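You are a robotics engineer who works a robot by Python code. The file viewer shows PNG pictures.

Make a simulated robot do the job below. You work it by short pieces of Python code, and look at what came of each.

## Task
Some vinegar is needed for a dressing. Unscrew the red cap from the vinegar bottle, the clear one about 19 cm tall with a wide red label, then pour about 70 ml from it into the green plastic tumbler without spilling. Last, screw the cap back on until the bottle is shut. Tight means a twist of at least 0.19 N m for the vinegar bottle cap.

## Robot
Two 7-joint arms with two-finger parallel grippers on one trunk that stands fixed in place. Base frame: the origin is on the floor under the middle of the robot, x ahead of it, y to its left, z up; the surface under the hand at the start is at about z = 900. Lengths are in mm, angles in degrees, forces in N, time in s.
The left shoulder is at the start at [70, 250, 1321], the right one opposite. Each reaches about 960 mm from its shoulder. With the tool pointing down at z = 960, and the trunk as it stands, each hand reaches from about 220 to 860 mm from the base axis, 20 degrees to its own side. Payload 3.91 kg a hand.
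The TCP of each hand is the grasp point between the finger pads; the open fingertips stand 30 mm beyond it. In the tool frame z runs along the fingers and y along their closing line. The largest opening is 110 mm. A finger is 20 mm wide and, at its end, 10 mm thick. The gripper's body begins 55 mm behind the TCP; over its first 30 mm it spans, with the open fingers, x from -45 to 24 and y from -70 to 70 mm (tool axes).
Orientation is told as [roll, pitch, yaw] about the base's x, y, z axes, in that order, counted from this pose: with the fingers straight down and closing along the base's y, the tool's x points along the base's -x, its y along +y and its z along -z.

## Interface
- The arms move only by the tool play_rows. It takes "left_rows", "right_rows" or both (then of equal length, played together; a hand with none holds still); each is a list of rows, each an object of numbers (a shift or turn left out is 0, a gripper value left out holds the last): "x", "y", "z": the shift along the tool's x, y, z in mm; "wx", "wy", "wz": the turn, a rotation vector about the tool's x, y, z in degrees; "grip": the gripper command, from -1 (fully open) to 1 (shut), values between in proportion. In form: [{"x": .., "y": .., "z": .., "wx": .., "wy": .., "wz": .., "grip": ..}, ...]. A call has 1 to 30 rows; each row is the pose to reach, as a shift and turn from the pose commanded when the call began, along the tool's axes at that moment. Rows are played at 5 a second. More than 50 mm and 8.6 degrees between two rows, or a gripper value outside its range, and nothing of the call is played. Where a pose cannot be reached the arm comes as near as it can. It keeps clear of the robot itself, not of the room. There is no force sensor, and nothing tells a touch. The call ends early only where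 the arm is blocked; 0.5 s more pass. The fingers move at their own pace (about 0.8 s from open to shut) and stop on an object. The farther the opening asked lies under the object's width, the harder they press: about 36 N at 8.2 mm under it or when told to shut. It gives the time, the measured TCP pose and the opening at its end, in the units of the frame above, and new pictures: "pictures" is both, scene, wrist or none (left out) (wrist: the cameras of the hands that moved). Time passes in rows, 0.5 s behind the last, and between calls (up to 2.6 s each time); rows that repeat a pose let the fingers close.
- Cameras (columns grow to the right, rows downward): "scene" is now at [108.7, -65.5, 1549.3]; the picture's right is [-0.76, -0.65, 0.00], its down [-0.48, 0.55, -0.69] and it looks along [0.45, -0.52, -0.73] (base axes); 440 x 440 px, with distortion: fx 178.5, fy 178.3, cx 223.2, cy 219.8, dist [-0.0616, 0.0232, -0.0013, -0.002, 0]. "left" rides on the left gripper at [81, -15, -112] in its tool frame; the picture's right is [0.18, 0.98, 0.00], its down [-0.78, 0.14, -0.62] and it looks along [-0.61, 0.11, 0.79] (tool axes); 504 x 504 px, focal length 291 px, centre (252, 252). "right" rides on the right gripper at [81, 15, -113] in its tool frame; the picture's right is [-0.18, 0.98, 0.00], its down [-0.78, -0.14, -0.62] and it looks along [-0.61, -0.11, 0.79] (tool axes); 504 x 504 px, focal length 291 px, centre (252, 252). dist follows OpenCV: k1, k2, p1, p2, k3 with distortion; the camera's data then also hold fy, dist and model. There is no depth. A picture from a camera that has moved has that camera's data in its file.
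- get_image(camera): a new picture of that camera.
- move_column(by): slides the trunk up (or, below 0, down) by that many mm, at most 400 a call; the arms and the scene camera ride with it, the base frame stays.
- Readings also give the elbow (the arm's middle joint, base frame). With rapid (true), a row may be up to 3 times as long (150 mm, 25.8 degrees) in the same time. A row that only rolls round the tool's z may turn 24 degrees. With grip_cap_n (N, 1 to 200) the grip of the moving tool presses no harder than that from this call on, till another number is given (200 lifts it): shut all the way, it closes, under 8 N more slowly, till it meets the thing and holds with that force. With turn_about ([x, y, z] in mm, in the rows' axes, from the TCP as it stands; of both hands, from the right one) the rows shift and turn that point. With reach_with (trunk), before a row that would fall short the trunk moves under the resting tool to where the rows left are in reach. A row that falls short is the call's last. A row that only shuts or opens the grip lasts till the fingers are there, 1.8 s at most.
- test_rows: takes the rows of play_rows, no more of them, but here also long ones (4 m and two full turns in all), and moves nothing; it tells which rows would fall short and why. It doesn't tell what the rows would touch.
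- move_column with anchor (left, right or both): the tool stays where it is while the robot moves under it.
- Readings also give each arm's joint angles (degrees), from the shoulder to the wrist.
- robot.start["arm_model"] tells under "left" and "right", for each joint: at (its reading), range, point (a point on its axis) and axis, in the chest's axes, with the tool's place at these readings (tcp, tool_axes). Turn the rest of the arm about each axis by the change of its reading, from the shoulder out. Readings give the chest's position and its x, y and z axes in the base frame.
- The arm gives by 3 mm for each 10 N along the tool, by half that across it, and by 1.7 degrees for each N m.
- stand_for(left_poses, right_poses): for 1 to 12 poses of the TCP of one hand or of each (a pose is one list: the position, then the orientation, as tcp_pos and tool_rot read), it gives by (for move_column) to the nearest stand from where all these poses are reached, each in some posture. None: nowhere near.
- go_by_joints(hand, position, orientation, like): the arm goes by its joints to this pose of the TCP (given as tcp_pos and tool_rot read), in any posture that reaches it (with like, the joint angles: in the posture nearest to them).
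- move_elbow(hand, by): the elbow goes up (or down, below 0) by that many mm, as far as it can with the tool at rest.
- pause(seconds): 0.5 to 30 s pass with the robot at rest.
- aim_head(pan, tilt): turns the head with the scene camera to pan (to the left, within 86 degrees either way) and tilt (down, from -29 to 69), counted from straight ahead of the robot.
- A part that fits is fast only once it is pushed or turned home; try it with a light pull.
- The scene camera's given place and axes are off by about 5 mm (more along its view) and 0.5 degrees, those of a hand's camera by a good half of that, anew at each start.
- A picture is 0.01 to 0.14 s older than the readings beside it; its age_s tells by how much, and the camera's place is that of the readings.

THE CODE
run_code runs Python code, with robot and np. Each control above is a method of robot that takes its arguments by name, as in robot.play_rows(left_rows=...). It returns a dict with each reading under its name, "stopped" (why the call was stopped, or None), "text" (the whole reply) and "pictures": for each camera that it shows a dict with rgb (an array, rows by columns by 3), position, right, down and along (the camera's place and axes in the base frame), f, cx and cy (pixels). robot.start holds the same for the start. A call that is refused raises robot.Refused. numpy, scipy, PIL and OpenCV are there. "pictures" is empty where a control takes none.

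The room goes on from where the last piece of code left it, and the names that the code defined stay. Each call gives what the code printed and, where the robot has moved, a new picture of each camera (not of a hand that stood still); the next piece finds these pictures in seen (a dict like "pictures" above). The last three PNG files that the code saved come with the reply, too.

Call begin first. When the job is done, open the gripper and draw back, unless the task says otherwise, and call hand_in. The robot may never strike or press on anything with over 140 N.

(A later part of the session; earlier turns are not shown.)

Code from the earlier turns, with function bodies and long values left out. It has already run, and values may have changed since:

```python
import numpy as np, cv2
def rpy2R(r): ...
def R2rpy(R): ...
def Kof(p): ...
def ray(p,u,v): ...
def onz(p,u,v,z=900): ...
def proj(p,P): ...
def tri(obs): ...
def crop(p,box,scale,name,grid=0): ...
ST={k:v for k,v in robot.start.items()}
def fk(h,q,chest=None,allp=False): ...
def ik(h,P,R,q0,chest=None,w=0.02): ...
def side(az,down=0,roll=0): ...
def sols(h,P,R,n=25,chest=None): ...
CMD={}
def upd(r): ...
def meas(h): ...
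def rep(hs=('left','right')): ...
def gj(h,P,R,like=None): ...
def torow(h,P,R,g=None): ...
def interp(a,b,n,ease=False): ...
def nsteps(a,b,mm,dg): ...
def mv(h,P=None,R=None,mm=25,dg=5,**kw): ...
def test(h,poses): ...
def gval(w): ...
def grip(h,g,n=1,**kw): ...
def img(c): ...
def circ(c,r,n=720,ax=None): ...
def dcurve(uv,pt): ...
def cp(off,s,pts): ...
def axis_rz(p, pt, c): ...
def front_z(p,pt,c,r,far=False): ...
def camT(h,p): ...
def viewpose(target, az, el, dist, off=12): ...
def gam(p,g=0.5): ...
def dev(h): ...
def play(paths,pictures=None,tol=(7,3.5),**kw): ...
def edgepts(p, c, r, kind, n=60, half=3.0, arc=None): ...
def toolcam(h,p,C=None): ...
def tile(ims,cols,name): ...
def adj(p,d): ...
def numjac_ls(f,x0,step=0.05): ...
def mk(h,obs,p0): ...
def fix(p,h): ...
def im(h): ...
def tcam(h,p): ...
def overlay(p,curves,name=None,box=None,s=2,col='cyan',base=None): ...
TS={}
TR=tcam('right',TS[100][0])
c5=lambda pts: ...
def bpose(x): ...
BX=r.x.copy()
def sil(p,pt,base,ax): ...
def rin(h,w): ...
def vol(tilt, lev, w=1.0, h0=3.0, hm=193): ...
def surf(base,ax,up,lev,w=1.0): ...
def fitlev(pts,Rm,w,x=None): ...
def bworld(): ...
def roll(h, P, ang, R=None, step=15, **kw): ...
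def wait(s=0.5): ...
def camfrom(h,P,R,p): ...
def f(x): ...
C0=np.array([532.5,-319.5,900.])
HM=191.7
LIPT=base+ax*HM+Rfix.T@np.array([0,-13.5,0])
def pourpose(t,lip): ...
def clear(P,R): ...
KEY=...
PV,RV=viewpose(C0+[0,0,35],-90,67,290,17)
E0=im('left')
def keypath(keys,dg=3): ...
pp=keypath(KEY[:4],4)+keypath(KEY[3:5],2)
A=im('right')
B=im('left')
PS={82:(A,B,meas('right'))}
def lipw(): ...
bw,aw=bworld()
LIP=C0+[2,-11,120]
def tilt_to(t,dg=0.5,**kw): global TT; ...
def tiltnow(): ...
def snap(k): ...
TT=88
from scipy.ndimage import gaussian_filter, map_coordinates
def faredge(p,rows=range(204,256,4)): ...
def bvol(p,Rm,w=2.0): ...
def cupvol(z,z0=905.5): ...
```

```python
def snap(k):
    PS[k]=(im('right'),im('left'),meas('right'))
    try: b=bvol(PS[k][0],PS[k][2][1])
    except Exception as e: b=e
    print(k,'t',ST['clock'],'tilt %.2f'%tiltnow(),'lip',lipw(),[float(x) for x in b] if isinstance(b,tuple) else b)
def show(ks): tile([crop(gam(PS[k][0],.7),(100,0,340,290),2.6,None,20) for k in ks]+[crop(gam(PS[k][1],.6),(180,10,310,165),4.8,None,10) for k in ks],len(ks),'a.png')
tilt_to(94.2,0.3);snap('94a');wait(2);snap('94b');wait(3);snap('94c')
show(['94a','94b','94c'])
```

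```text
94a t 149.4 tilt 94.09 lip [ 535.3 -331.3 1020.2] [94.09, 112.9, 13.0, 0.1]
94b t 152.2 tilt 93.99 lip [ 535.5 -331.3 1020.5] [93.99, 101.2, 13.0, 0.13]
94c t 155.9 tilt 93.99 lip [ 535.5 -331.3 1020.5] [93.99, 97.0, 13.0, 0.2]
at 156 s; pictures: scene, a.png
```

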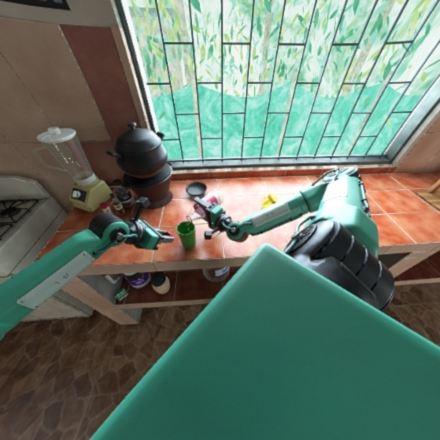

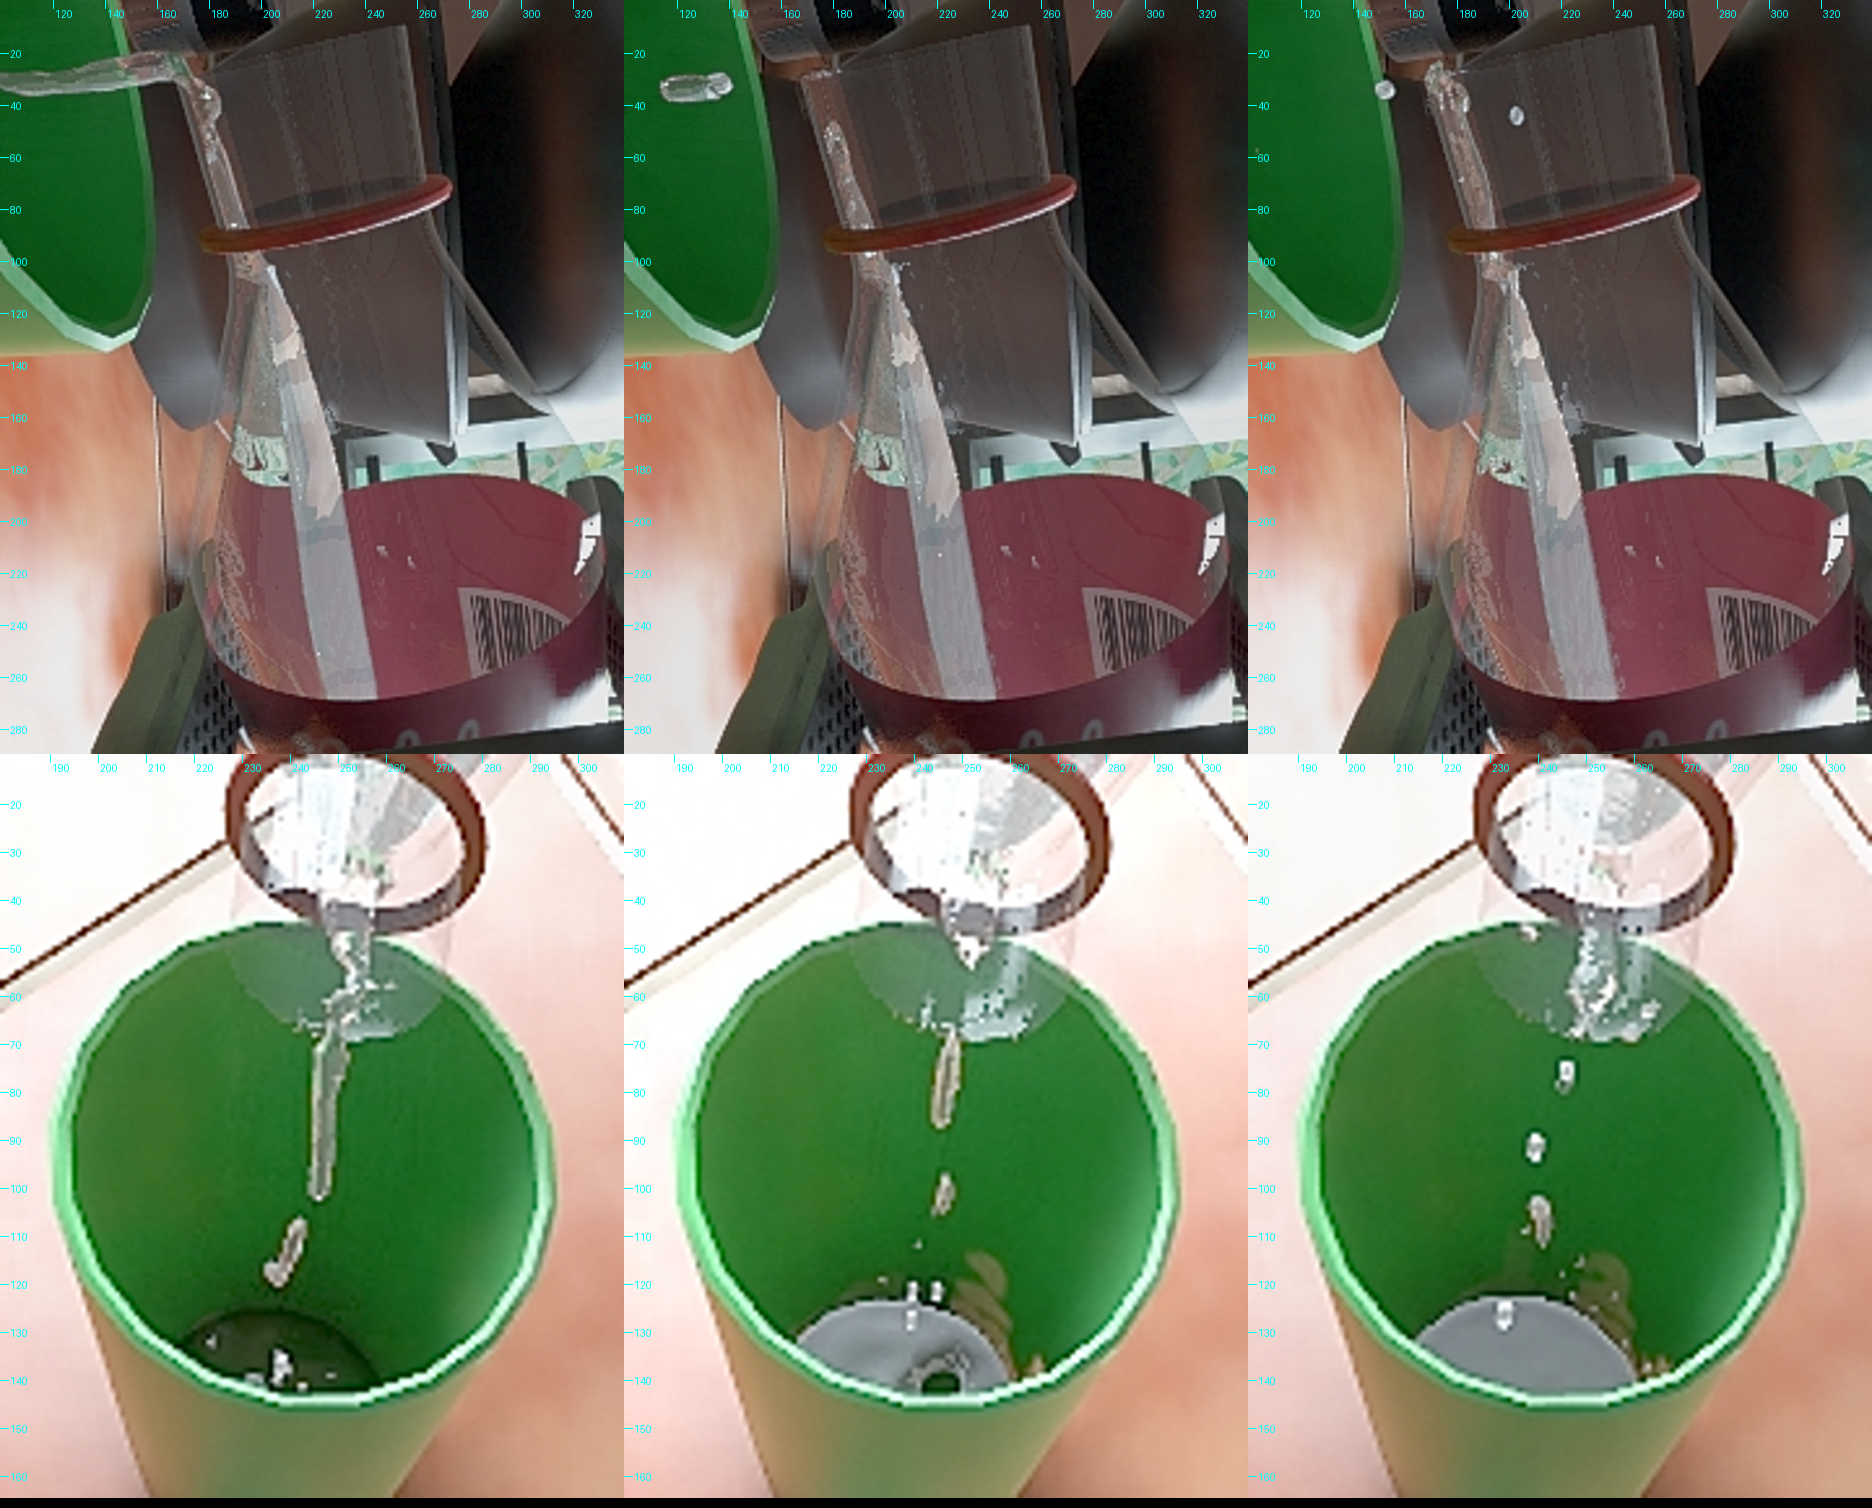

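```python
def rcup(z): return 26.85+(z-906)*(34.4-26.85)/99.4
EREF=PS['92b'][1]
def cuplevel(p,ref=None,cols=range(222,254,2),dbg=False):
    I=gaussian_filter(p['rgb'].astype(float),(0.6,0.6,0));Bc=I[...,2]+I[...,0];pts=[]
    for u in cols:
        # walk up from inside of the surface
        vs=np.arange(85,136);col=Bc[vs,u];g=np.gradient(col)
        sc=np.array([np.median(col[j+1:j+7])-np.median(col[max(j-7,0):j]) if j>2 and j<len(vs)-3 else -1e9 for j in range(len(vs))])
        j0=sc.argmax();lo=max(j0-4,1);j=lo+g[lo:min(j0+5,len(vs)-1)].argmax()
        d=(g[j-1]-g[j+1])/(2*(g[j-1]-2*g[j]+g[j+1])+1e-9);pts.append((u,vs[j]+np.clip(d,-1,1)))
    c=ref or p;zs=[]
    for q in pts:
        z=920
        for _ in range(30): z=front_z(c,q,C0[:2],rcup(z),far=True)
        zs.append(z)
    z=np.median(zs)
    if dbg: print(np.array(zs))
    return z,cupvol(z)
# floor edge in the empty picture as an anchor
for c in (EREF,PS[88][1],E0):
    print('empty edge z',front_z(c,(235,124.6),C0[:2],26.85,far=True))
for k in('94b','94c'): print(k,cuplevel(PS[k][1],EREF,dbg=True))
def snap2(k):
    snap(k);print('    cup',np.array(cuplevel(PS[k][1],EREF)))
snap2('94d')
tilt_to(96,0.3);snap2('96a');wait(2);snap2('96b');wait(2);snap2('96c')
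show(['96a','96b','96c'])
```

```text
empty edge z 901.7196813926279
empty edge z 901.7429511430373
empty edge z 901.85266018368
[905.8 905.4 905.  905.4 905.5 905.3 905.1 905.  905.8 913.1 905.3 914.9 949.1 906.2 907.1 907.2]
94b (np.float64(905.6580947904906), np.float64(0.35720790557171517))
[907.  907.2 907.  907.1 907.3 905.6 905.4 906.7 907.  958.8 907.1 907.5 907.6 907.8 907.9 907.8]
94c (np.float64(907.1430901765053), np.float64(3.728124060186503))
94d t 155.9 tilt 93.99 lip [ 535.5 -331.3 1020.5] [93.99, 94.8, 13.0, 0.26]
    cup [908.2   6.2]
96a t 160.6 tilt 95.79 lip [ 535.3 -332.5 1019.2] [95.79, 167.8, 13.0, 0.17]
    cup [911.   12.7]
96b t 163.5 tilt 95.79 lip [ 535.3 -332.5 1019.3] [95.79, 80.9, 13.0, 0.17]
    cup [917.   26.9]
96c t 166.2 tilt 95.79 lip [ 535.3 -332.5 1019.3] [95.79, 75.8, 13.0, 0.17]
    cup [916.3  25.1]
at 167 s; pictures: scene, a.png
```

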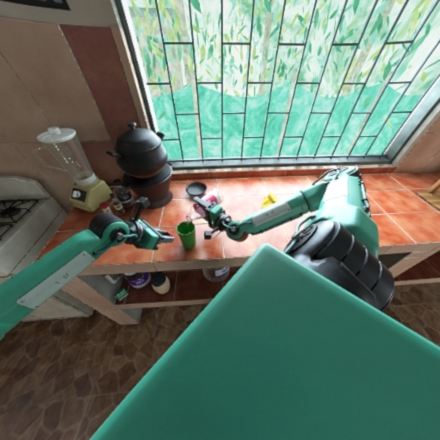

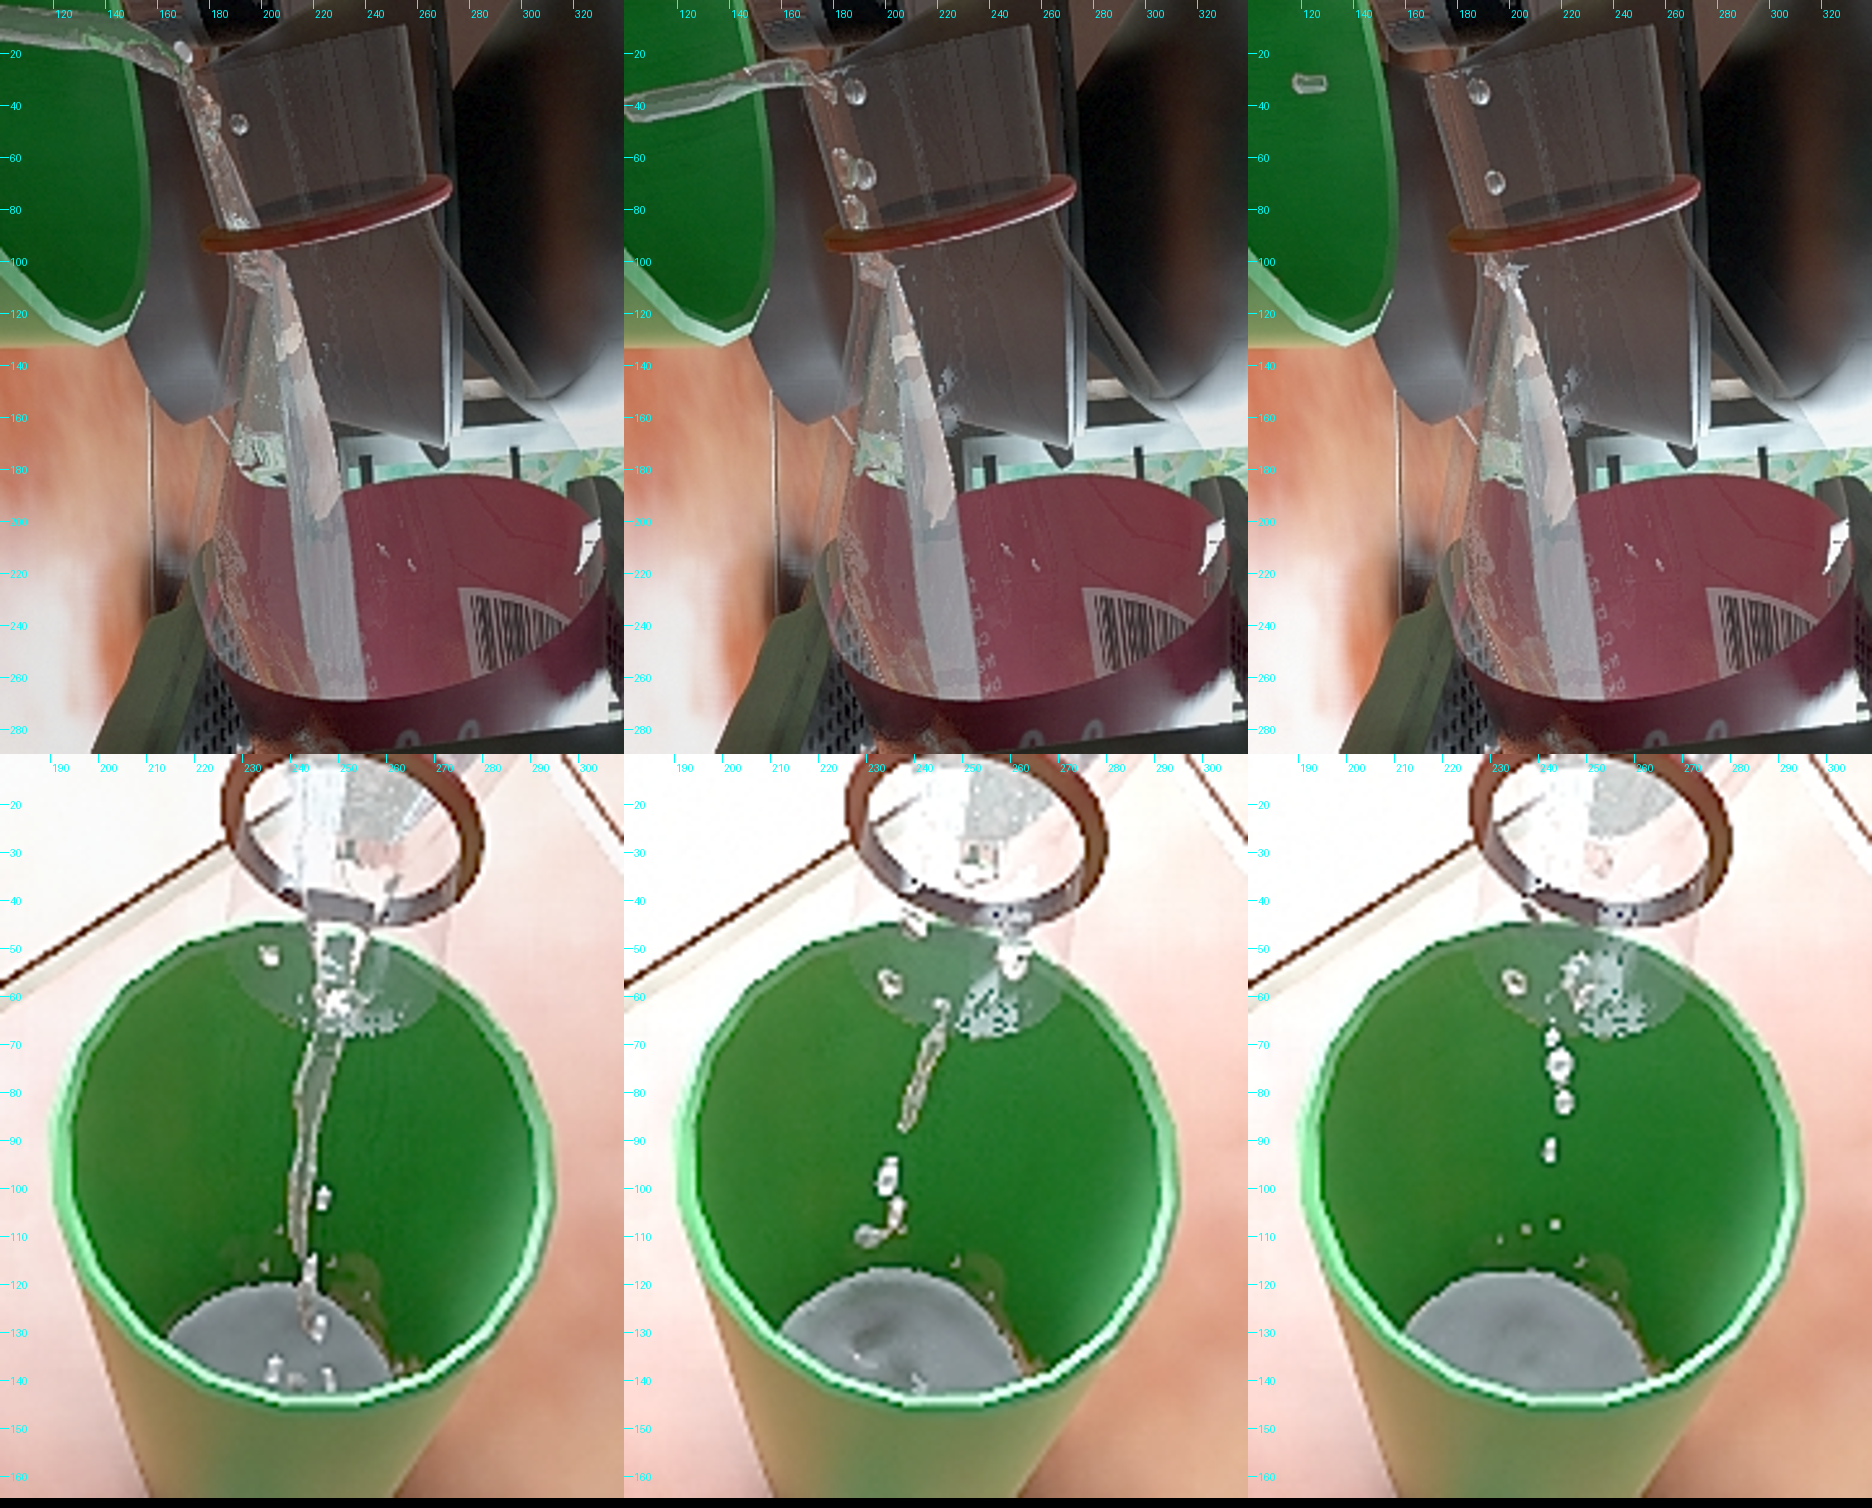

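```python
def snap2(k):
    snap(k);z=cuplevel(PS[k][1],EREF)[0]+3.9;print('    cup z %.1f vol %.1f'%(z,cupvol(z,905.6)))
snap2('96d')
tilt_to(97.6,0.3);wait(1);snap2('97a');wait(2);snap2('97b');wait(2);snap2('97c')
show(['97a','97b','97c'])
```

```text
96d t 166.2 tilt 95.79 lip [ 535.3 -332.5 1019.3] [95.79, 70.8, 13.0, 0.24]
    cup z 921.5 vol 37.6
97a t 172.9 tilt 97.39 lip [ 534.  -330.6 1021.1] [97.39, 65.1, 13.0, 0.22]
    cup z 935.7 vol 74.0
97b t 175.6 tilt 97.39 lip [ 534.  -330.6 1021.1] [97.39, 57.6, 13.0, 0.24]
    cup z 928.9 vol 56.3
97c t 178.3 tilt 97.39 lip [ 534.  -330.6 1021.1] [97.39, 121.5, 13.0, 0.44]
    cup z 928.7 vol 55.7
at 179 s; pictures: scene, a.png
```

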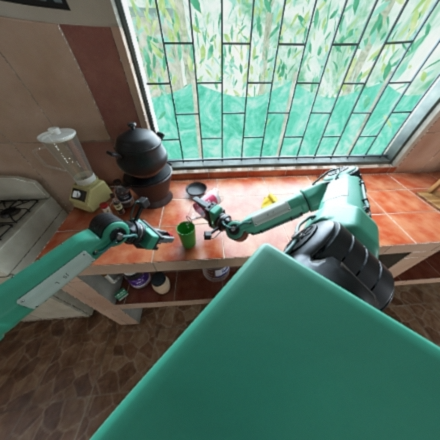

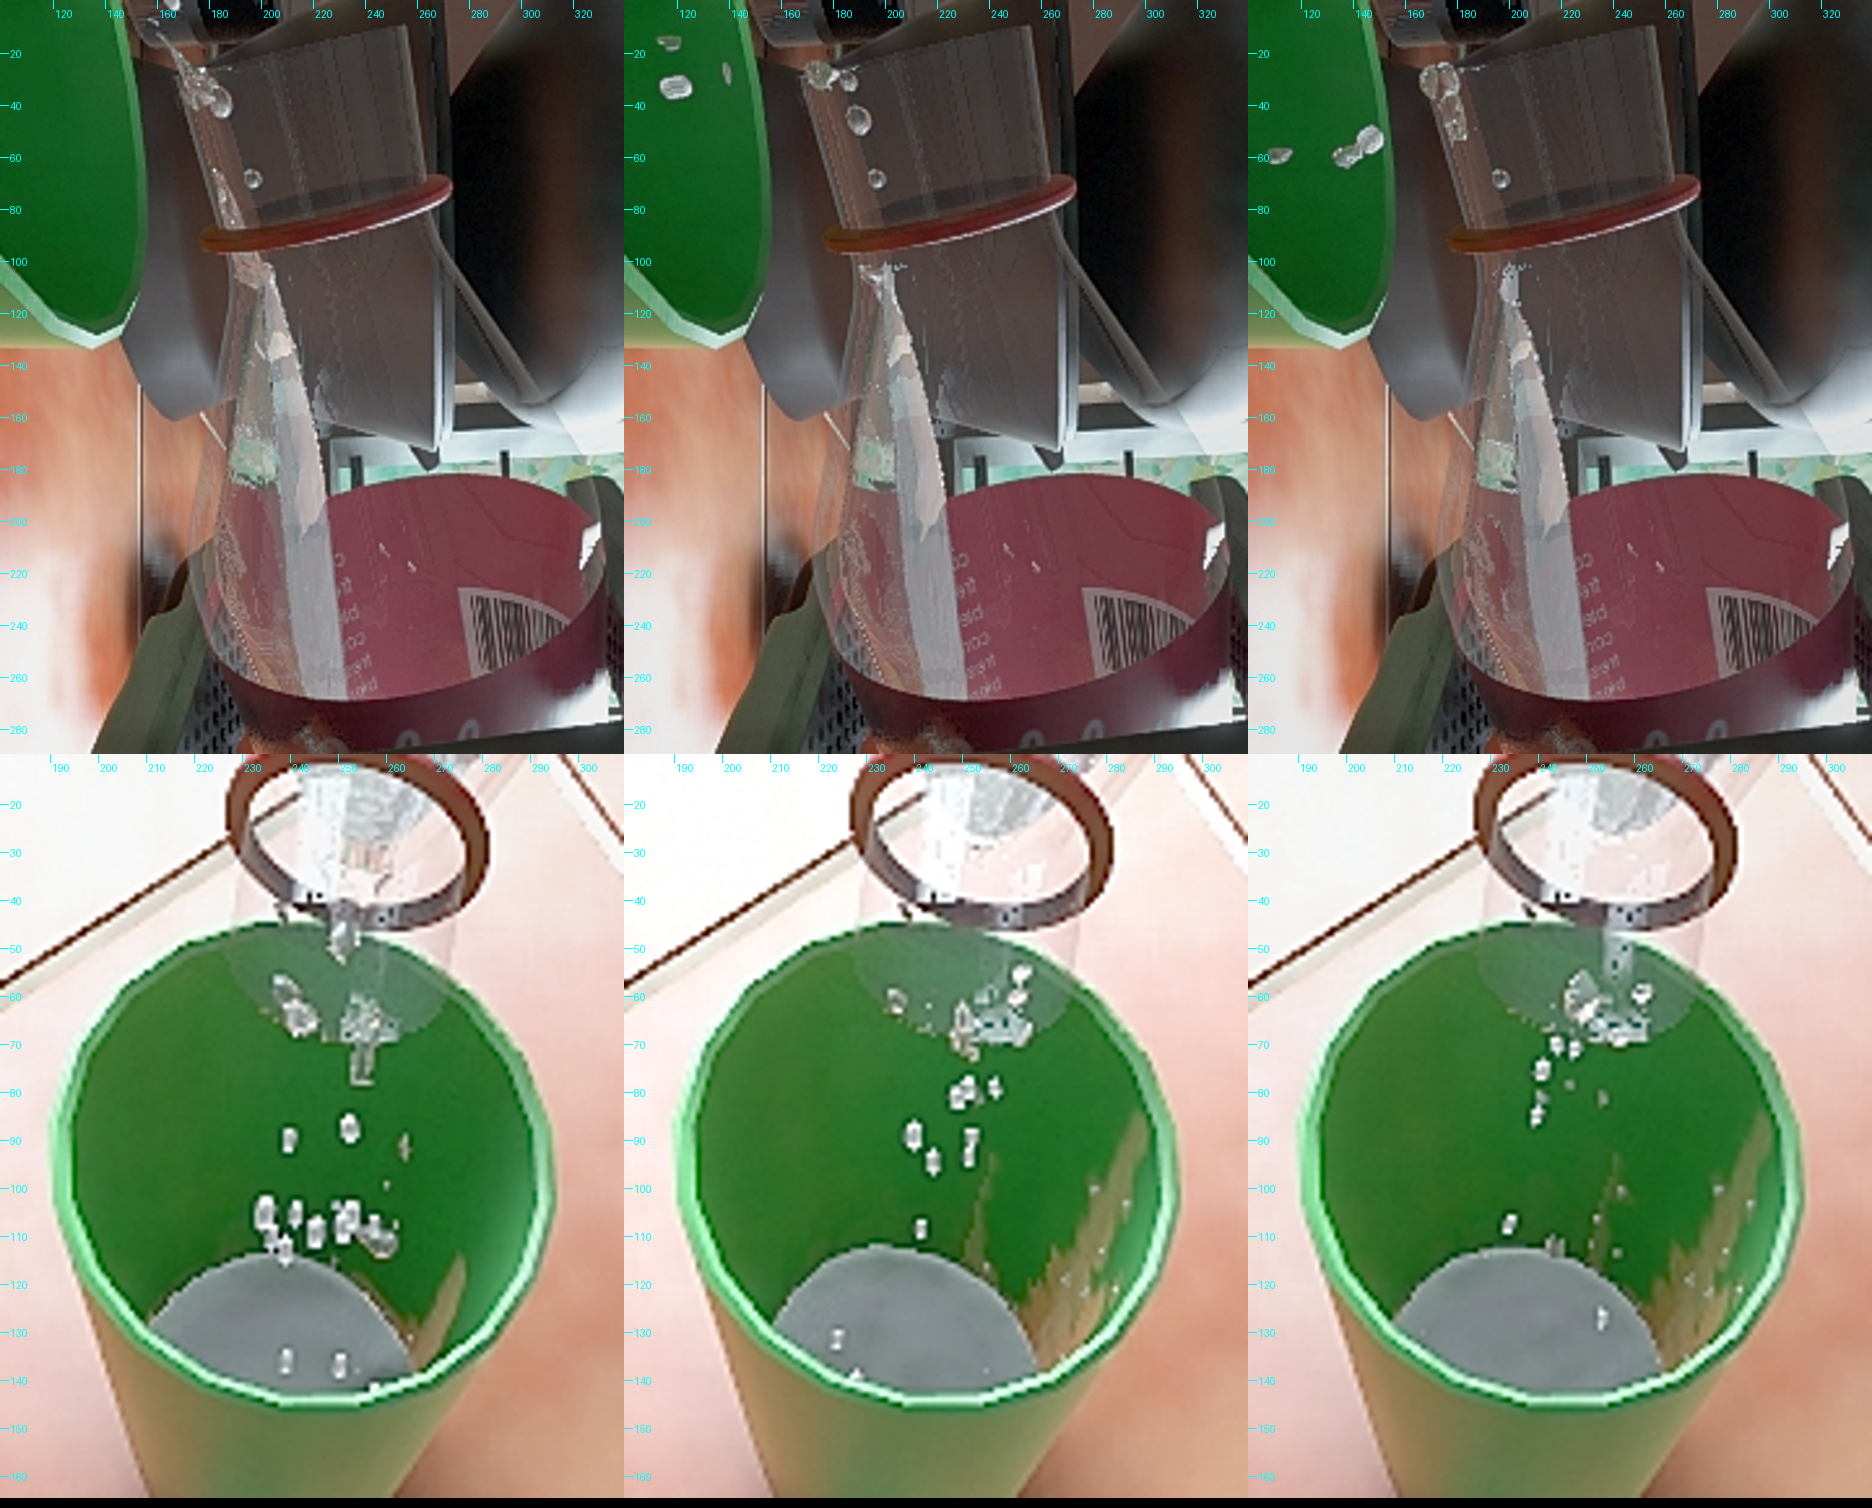

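```python
def bvol(p,Rm,w=2.0):
    pts=faredge(p);base,ax=bpose(BX);up=Rm.T@[0,0,1];tilt=np.degrees(np.arccos(ax@up));ls=[]
    for q in pts:
        d=ray(TR,*q);o=TR['position']-base
        dp=d-ax*(d@ax);op=o-ax*(o@ax);r_=34.85-w
        for _ in range(6):
            a=dp@dp;b=2*dp@op;c=op@op-r_*r_;t=(-b+np.sqrt(max(b*b-4*a*c,0)))/2/a;X=o+t*d;r_=rin(X@ax,w)
        ls.append(X@up)
    return round(tilt,2),round(vol(tilt,np.median(ls),w),1),len(pts),round(float(np.std(ls)),2)
for k in PS:
    if k!=82: print(k,[float(x) for x in bvol(PS[k][0],PS[k][2][1])])
snap2('97d')
LIP=LIP+[1,1,-6];print(clear(*pourpose(97.6,LIP)),clear(*pourpose(99,LIP)))
P_,R_=pourpose(TT,LIP);mv('right',P_,R_,mm=1.5)
tilt_to(98.7,0.25);wait(1);snap2('98a');wait(2);snap2('98b');wait(2);snap2('98c')
show(['98a','98b','98c'])
```

```text
88 [87.89, 108.4, 13.0, 0.19]
92a [91.49, 107.1, 13.0, 0.09]
92b [91.49, 109.8, 13.0, 0.06]
94a [94.09, 112.9, 13.0, 0.05]
94b [93.99, 101.4, 13.0, 0.07]
94c [93.99, 96.9, 13.0, 0.12]
94d [93.99, 94.6, 13.0, 0.15]
96a [95.79, 99.0, 13.0, 0.29]
96b [95.79, 80.7, 13.0, 0.09]
96c [95.79, 75.6, 13.0, 0.09]
96d [95.79, 70.9, 13.0, 0.13]
97a [97.39, 65.1, 13.0, 0.12]
97b [97.39, 57.6, 13.0, 0.13]
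97c [97.39, 55.7, 13.0, 0.09]
97d t 178.3 tilt 97.39 lip [ 534.  -330.6 1021.1] [97.39, 53.6, 13.0, 0.11]
    cup z 929.7 vol 58.2
(np.float64(6.918169986193902), np.float64(1001.6406208807691)) (np.float64(7.31078351117867), np.float64(1003.2054262402651))
98a t 185.3 tilt 98.29 lip [ 535.5 -330.1 1012.9] [98.29, 48.9, 12.0, 0.33]
    cup z 931.2 vol 62.0
98b t 187.7 tilt 98.29 lip [ 535.5 -330.1 1012.9] [98.29, 45.9, 13.0, 0.17]
    cup z 932.6 vol 65.8
98c t 190.2 tilt 98.29 lip [ 535.5 -330.1 1012.9] [98.29, 44.1, 13.0, 0.13]
    cup z 933.1 vol 67.1
at 191 s; pictures: scene, right, a.png
```

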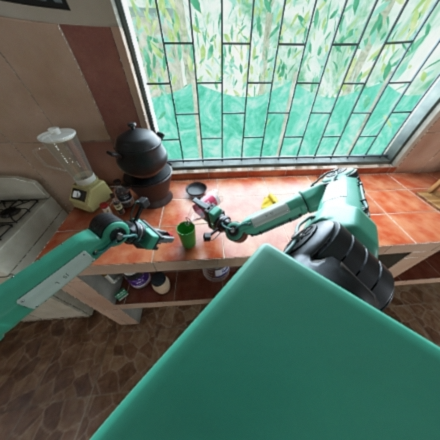

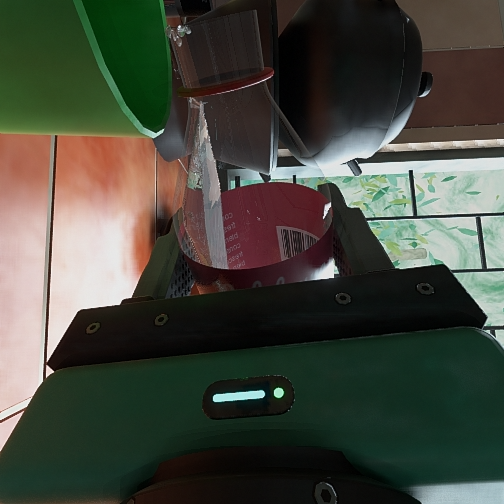

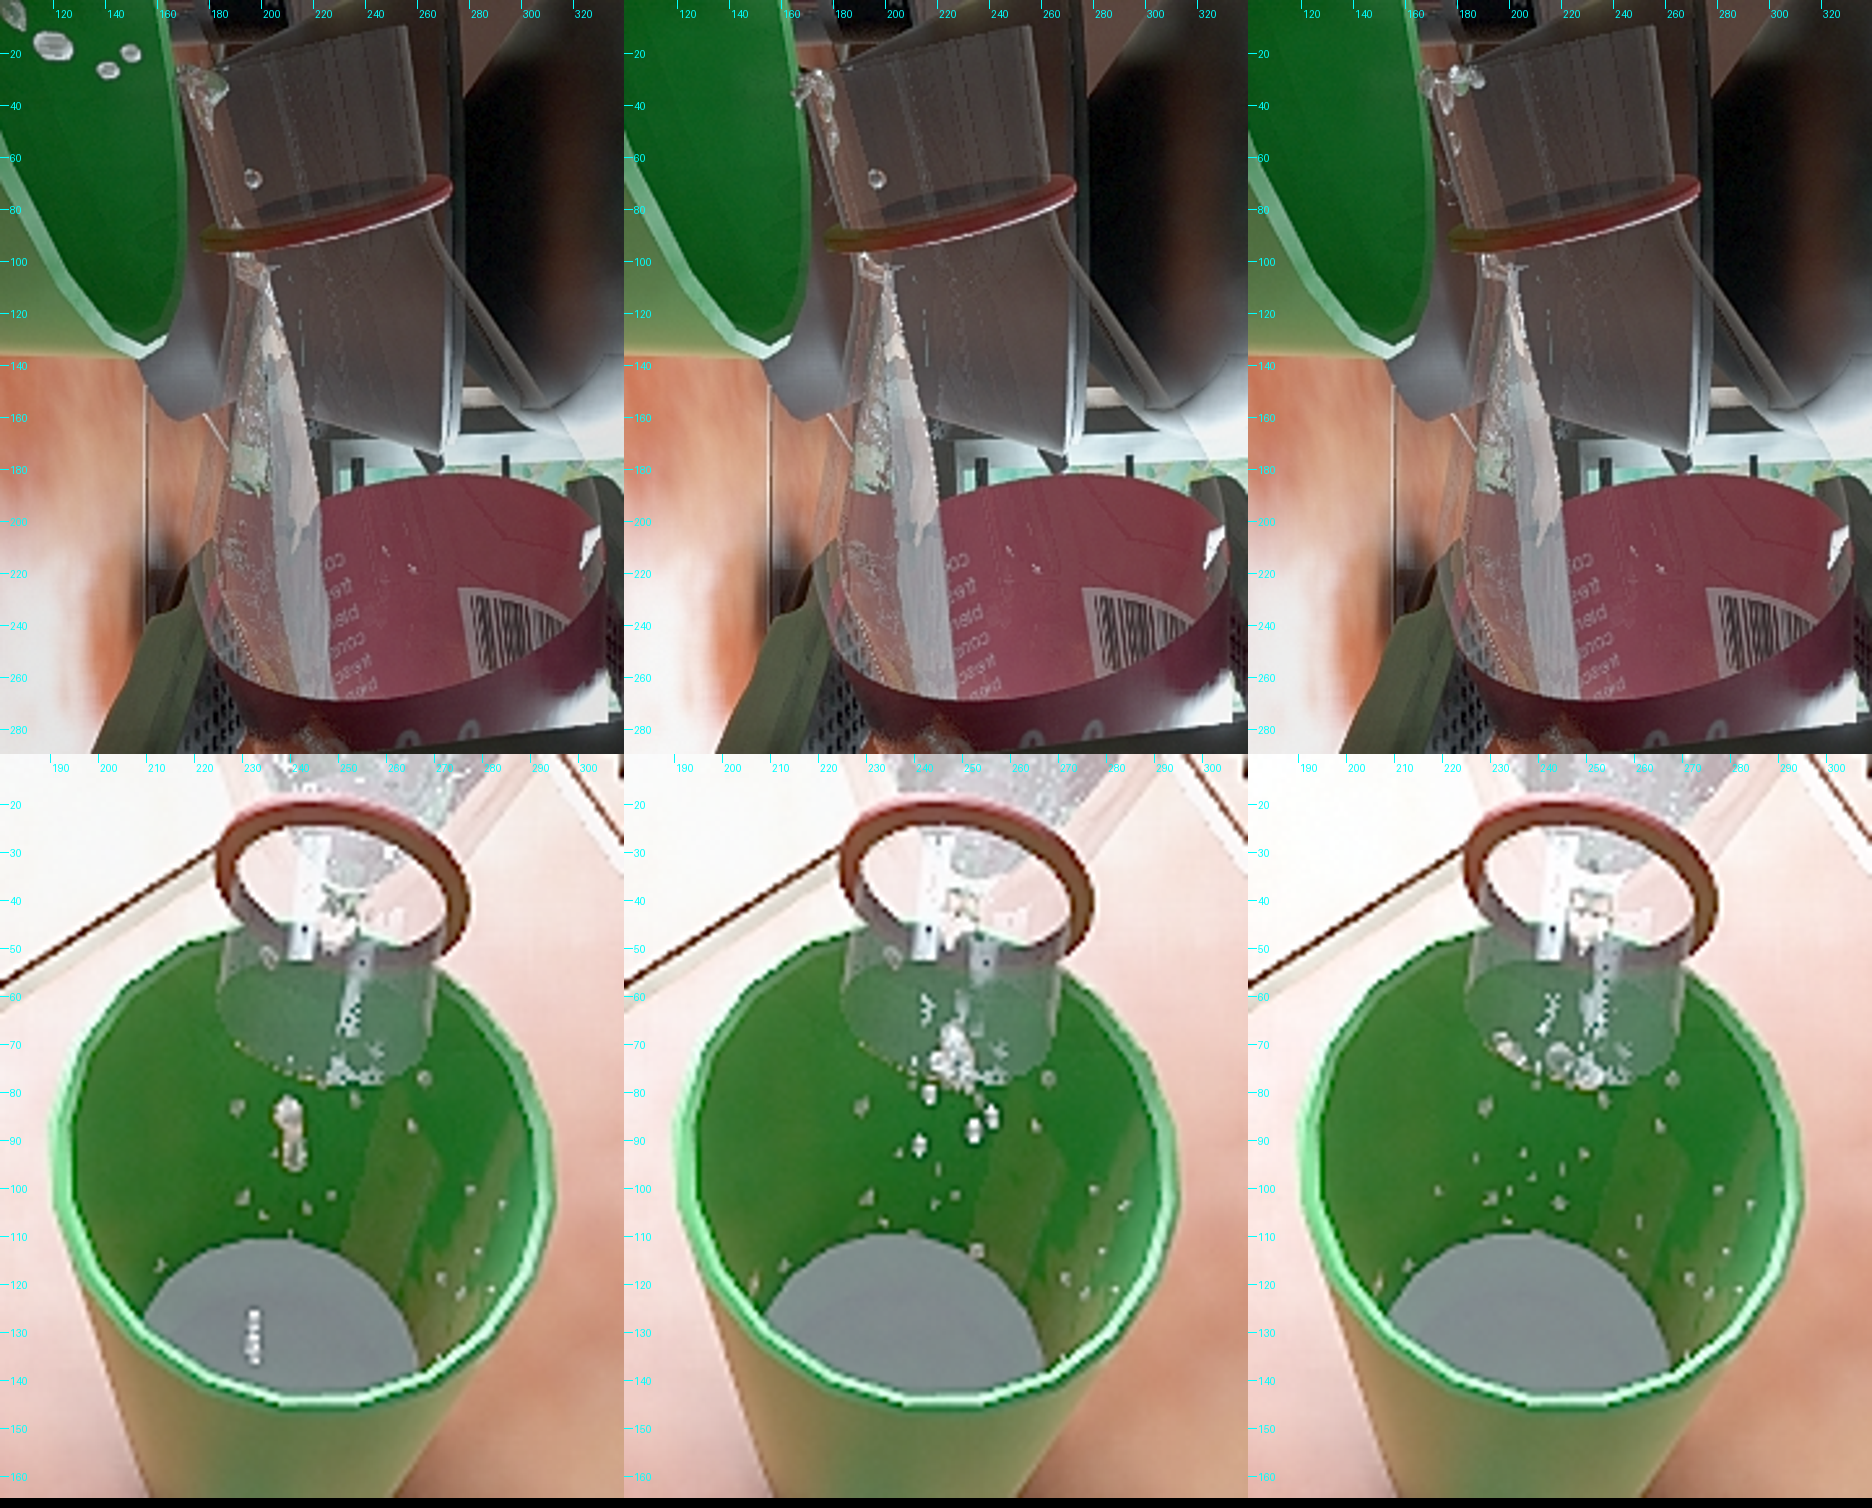

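```python
snap2('98d');wait(2.5);snap2('98e')
LIPlow=LIP.copy();LIP=C0+[3,-10,121]
play({'right':keypath([(TT,LIPlow),(94,LIPlow+[0,0,3]),(88,LIP)],1.2)});TT=88
wait(3);snap2('88e');wait(2);snap2('88f')
show(['98e','88e','88f'])
```

```text
98d t 190.2 tilt 98.29 lip [ 535.5 -330.1 1012.9] [98.29, 42.6, 13.0, 0.1]
    cup z 933.8 vol 69.0
98e t 196.3 tilt 98.29 lip [ 535.5 -330.1 1012.9] [98.29, 41.6, 13.0, 0.09]
    cup z 933.9 vol 69.2
88e t 201.9 tilt 87.89 lip [ 534.3 -330.2 1020.3] [87.89, 35.3, 5.0, 0.23]
    cup z 933.9 vol 69.2
88f t 203.9 tilt 87.89 lip [ 534.3 -330.1 1020.3] [87.89, 35.3, 3.0, 0.17]
    cup z 933.9 vol 69.2
at 204 s; pictures: scene, right, a.png
```

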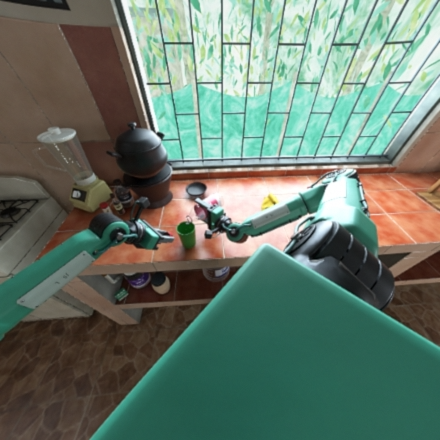

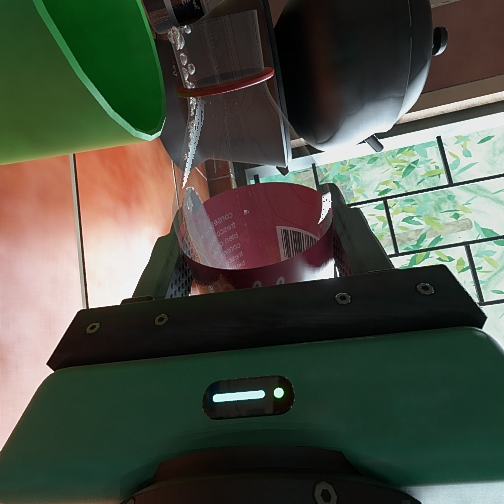

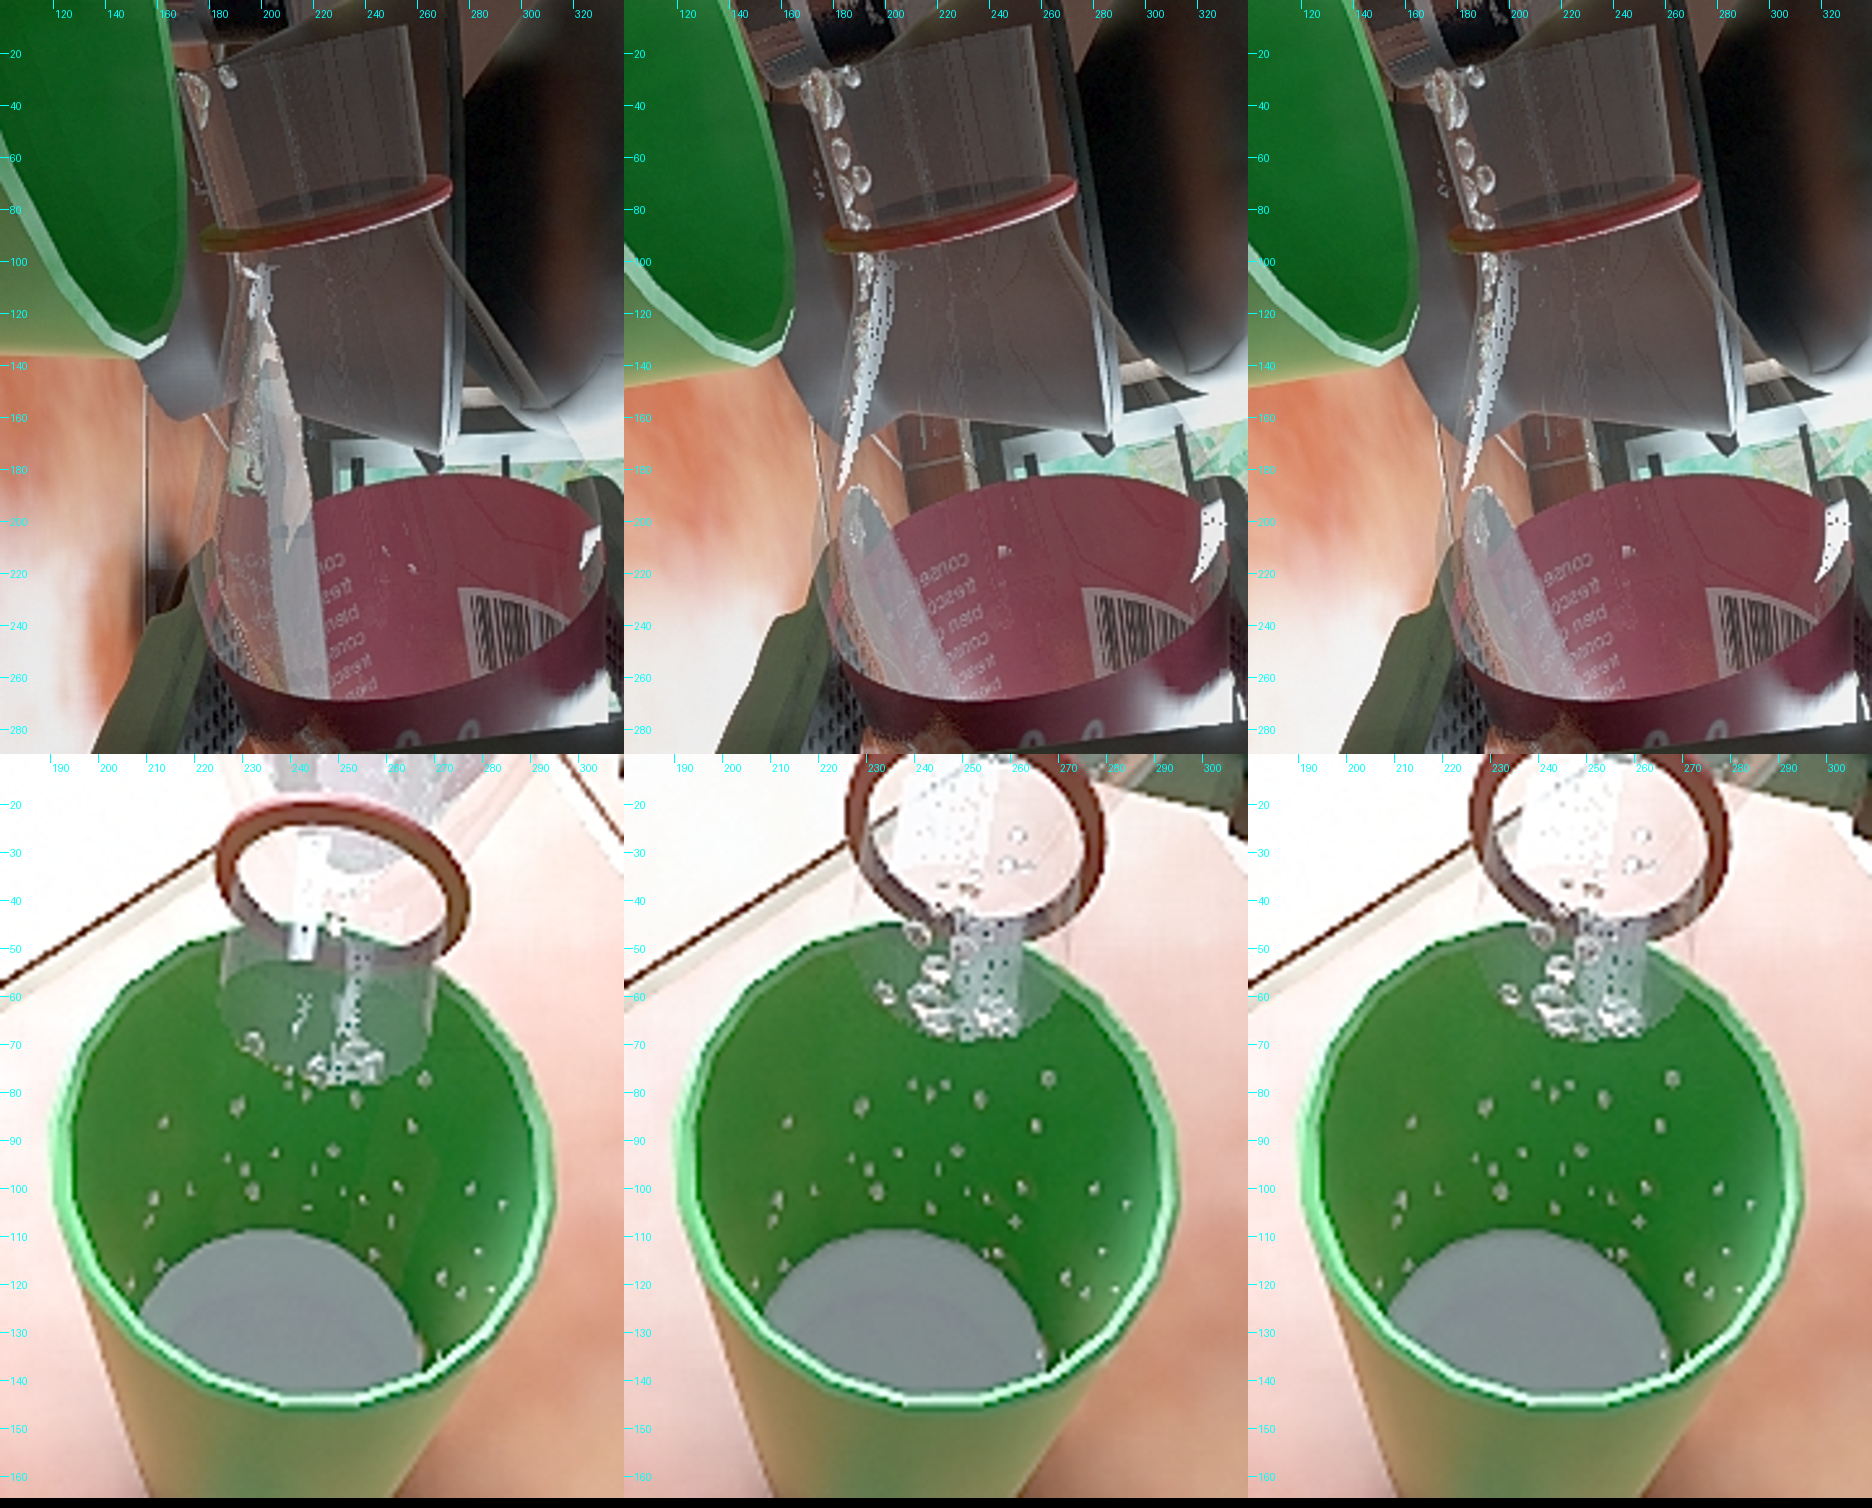

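```python
pp=keypath([(88,LIP),KEY[4],KEY[3]],2)+keypath(KEY[3::-1],4)
print(min(clear(*p)[0] for p in pp))
play({'right':pp});wait()
mv('right',CMD['right'][0]+[0,-40,0],mm=10);rep('right')
F1=im('left')
P,R=viewpose(C0+[0,0,35],-90,84,300,17);print(P,P+30*R[:,2])
test('left',[(P,R)])
mv('left',P,R,mm=12,dg=3);wait(1);rep('left')
F2=im('left')
crop(gam(F2,.6),(170,40,320,190),6,'a.png',10)
crop(gam(F1,.6),(170,30,320,190),6,'b.png',10)
```

```text
9.824337157107848
right [531.5, -492.7, 1096.0] [-77.1, 89.0, 103.0] open 67.5 q [17.7, 91.4, -57.4, 119.6, -59.8, -47.7, -39.2] elb [83.1, -650.5, 1316.9]
t 211.6 chest [5.1, -3.2, 1317.2] stopped None
[ 517.6 -256.7 1099.5] [ 517.6 -268.5 1071.9]
every row is in reach
left [518.3, -255.4, 1101.0] [-0.2, 23.2, 89.7] open 32.1 q [81.7, -6.0, -86.5, 79.5, -97.0, 69.4, -5.6] elb [464.2, 190.3, 1263.4]
t 214.2 chest [4.6, -4.1, 1318.8] stopped None
at 214 s; pictures: scene, right, left, a.png, b.png
```

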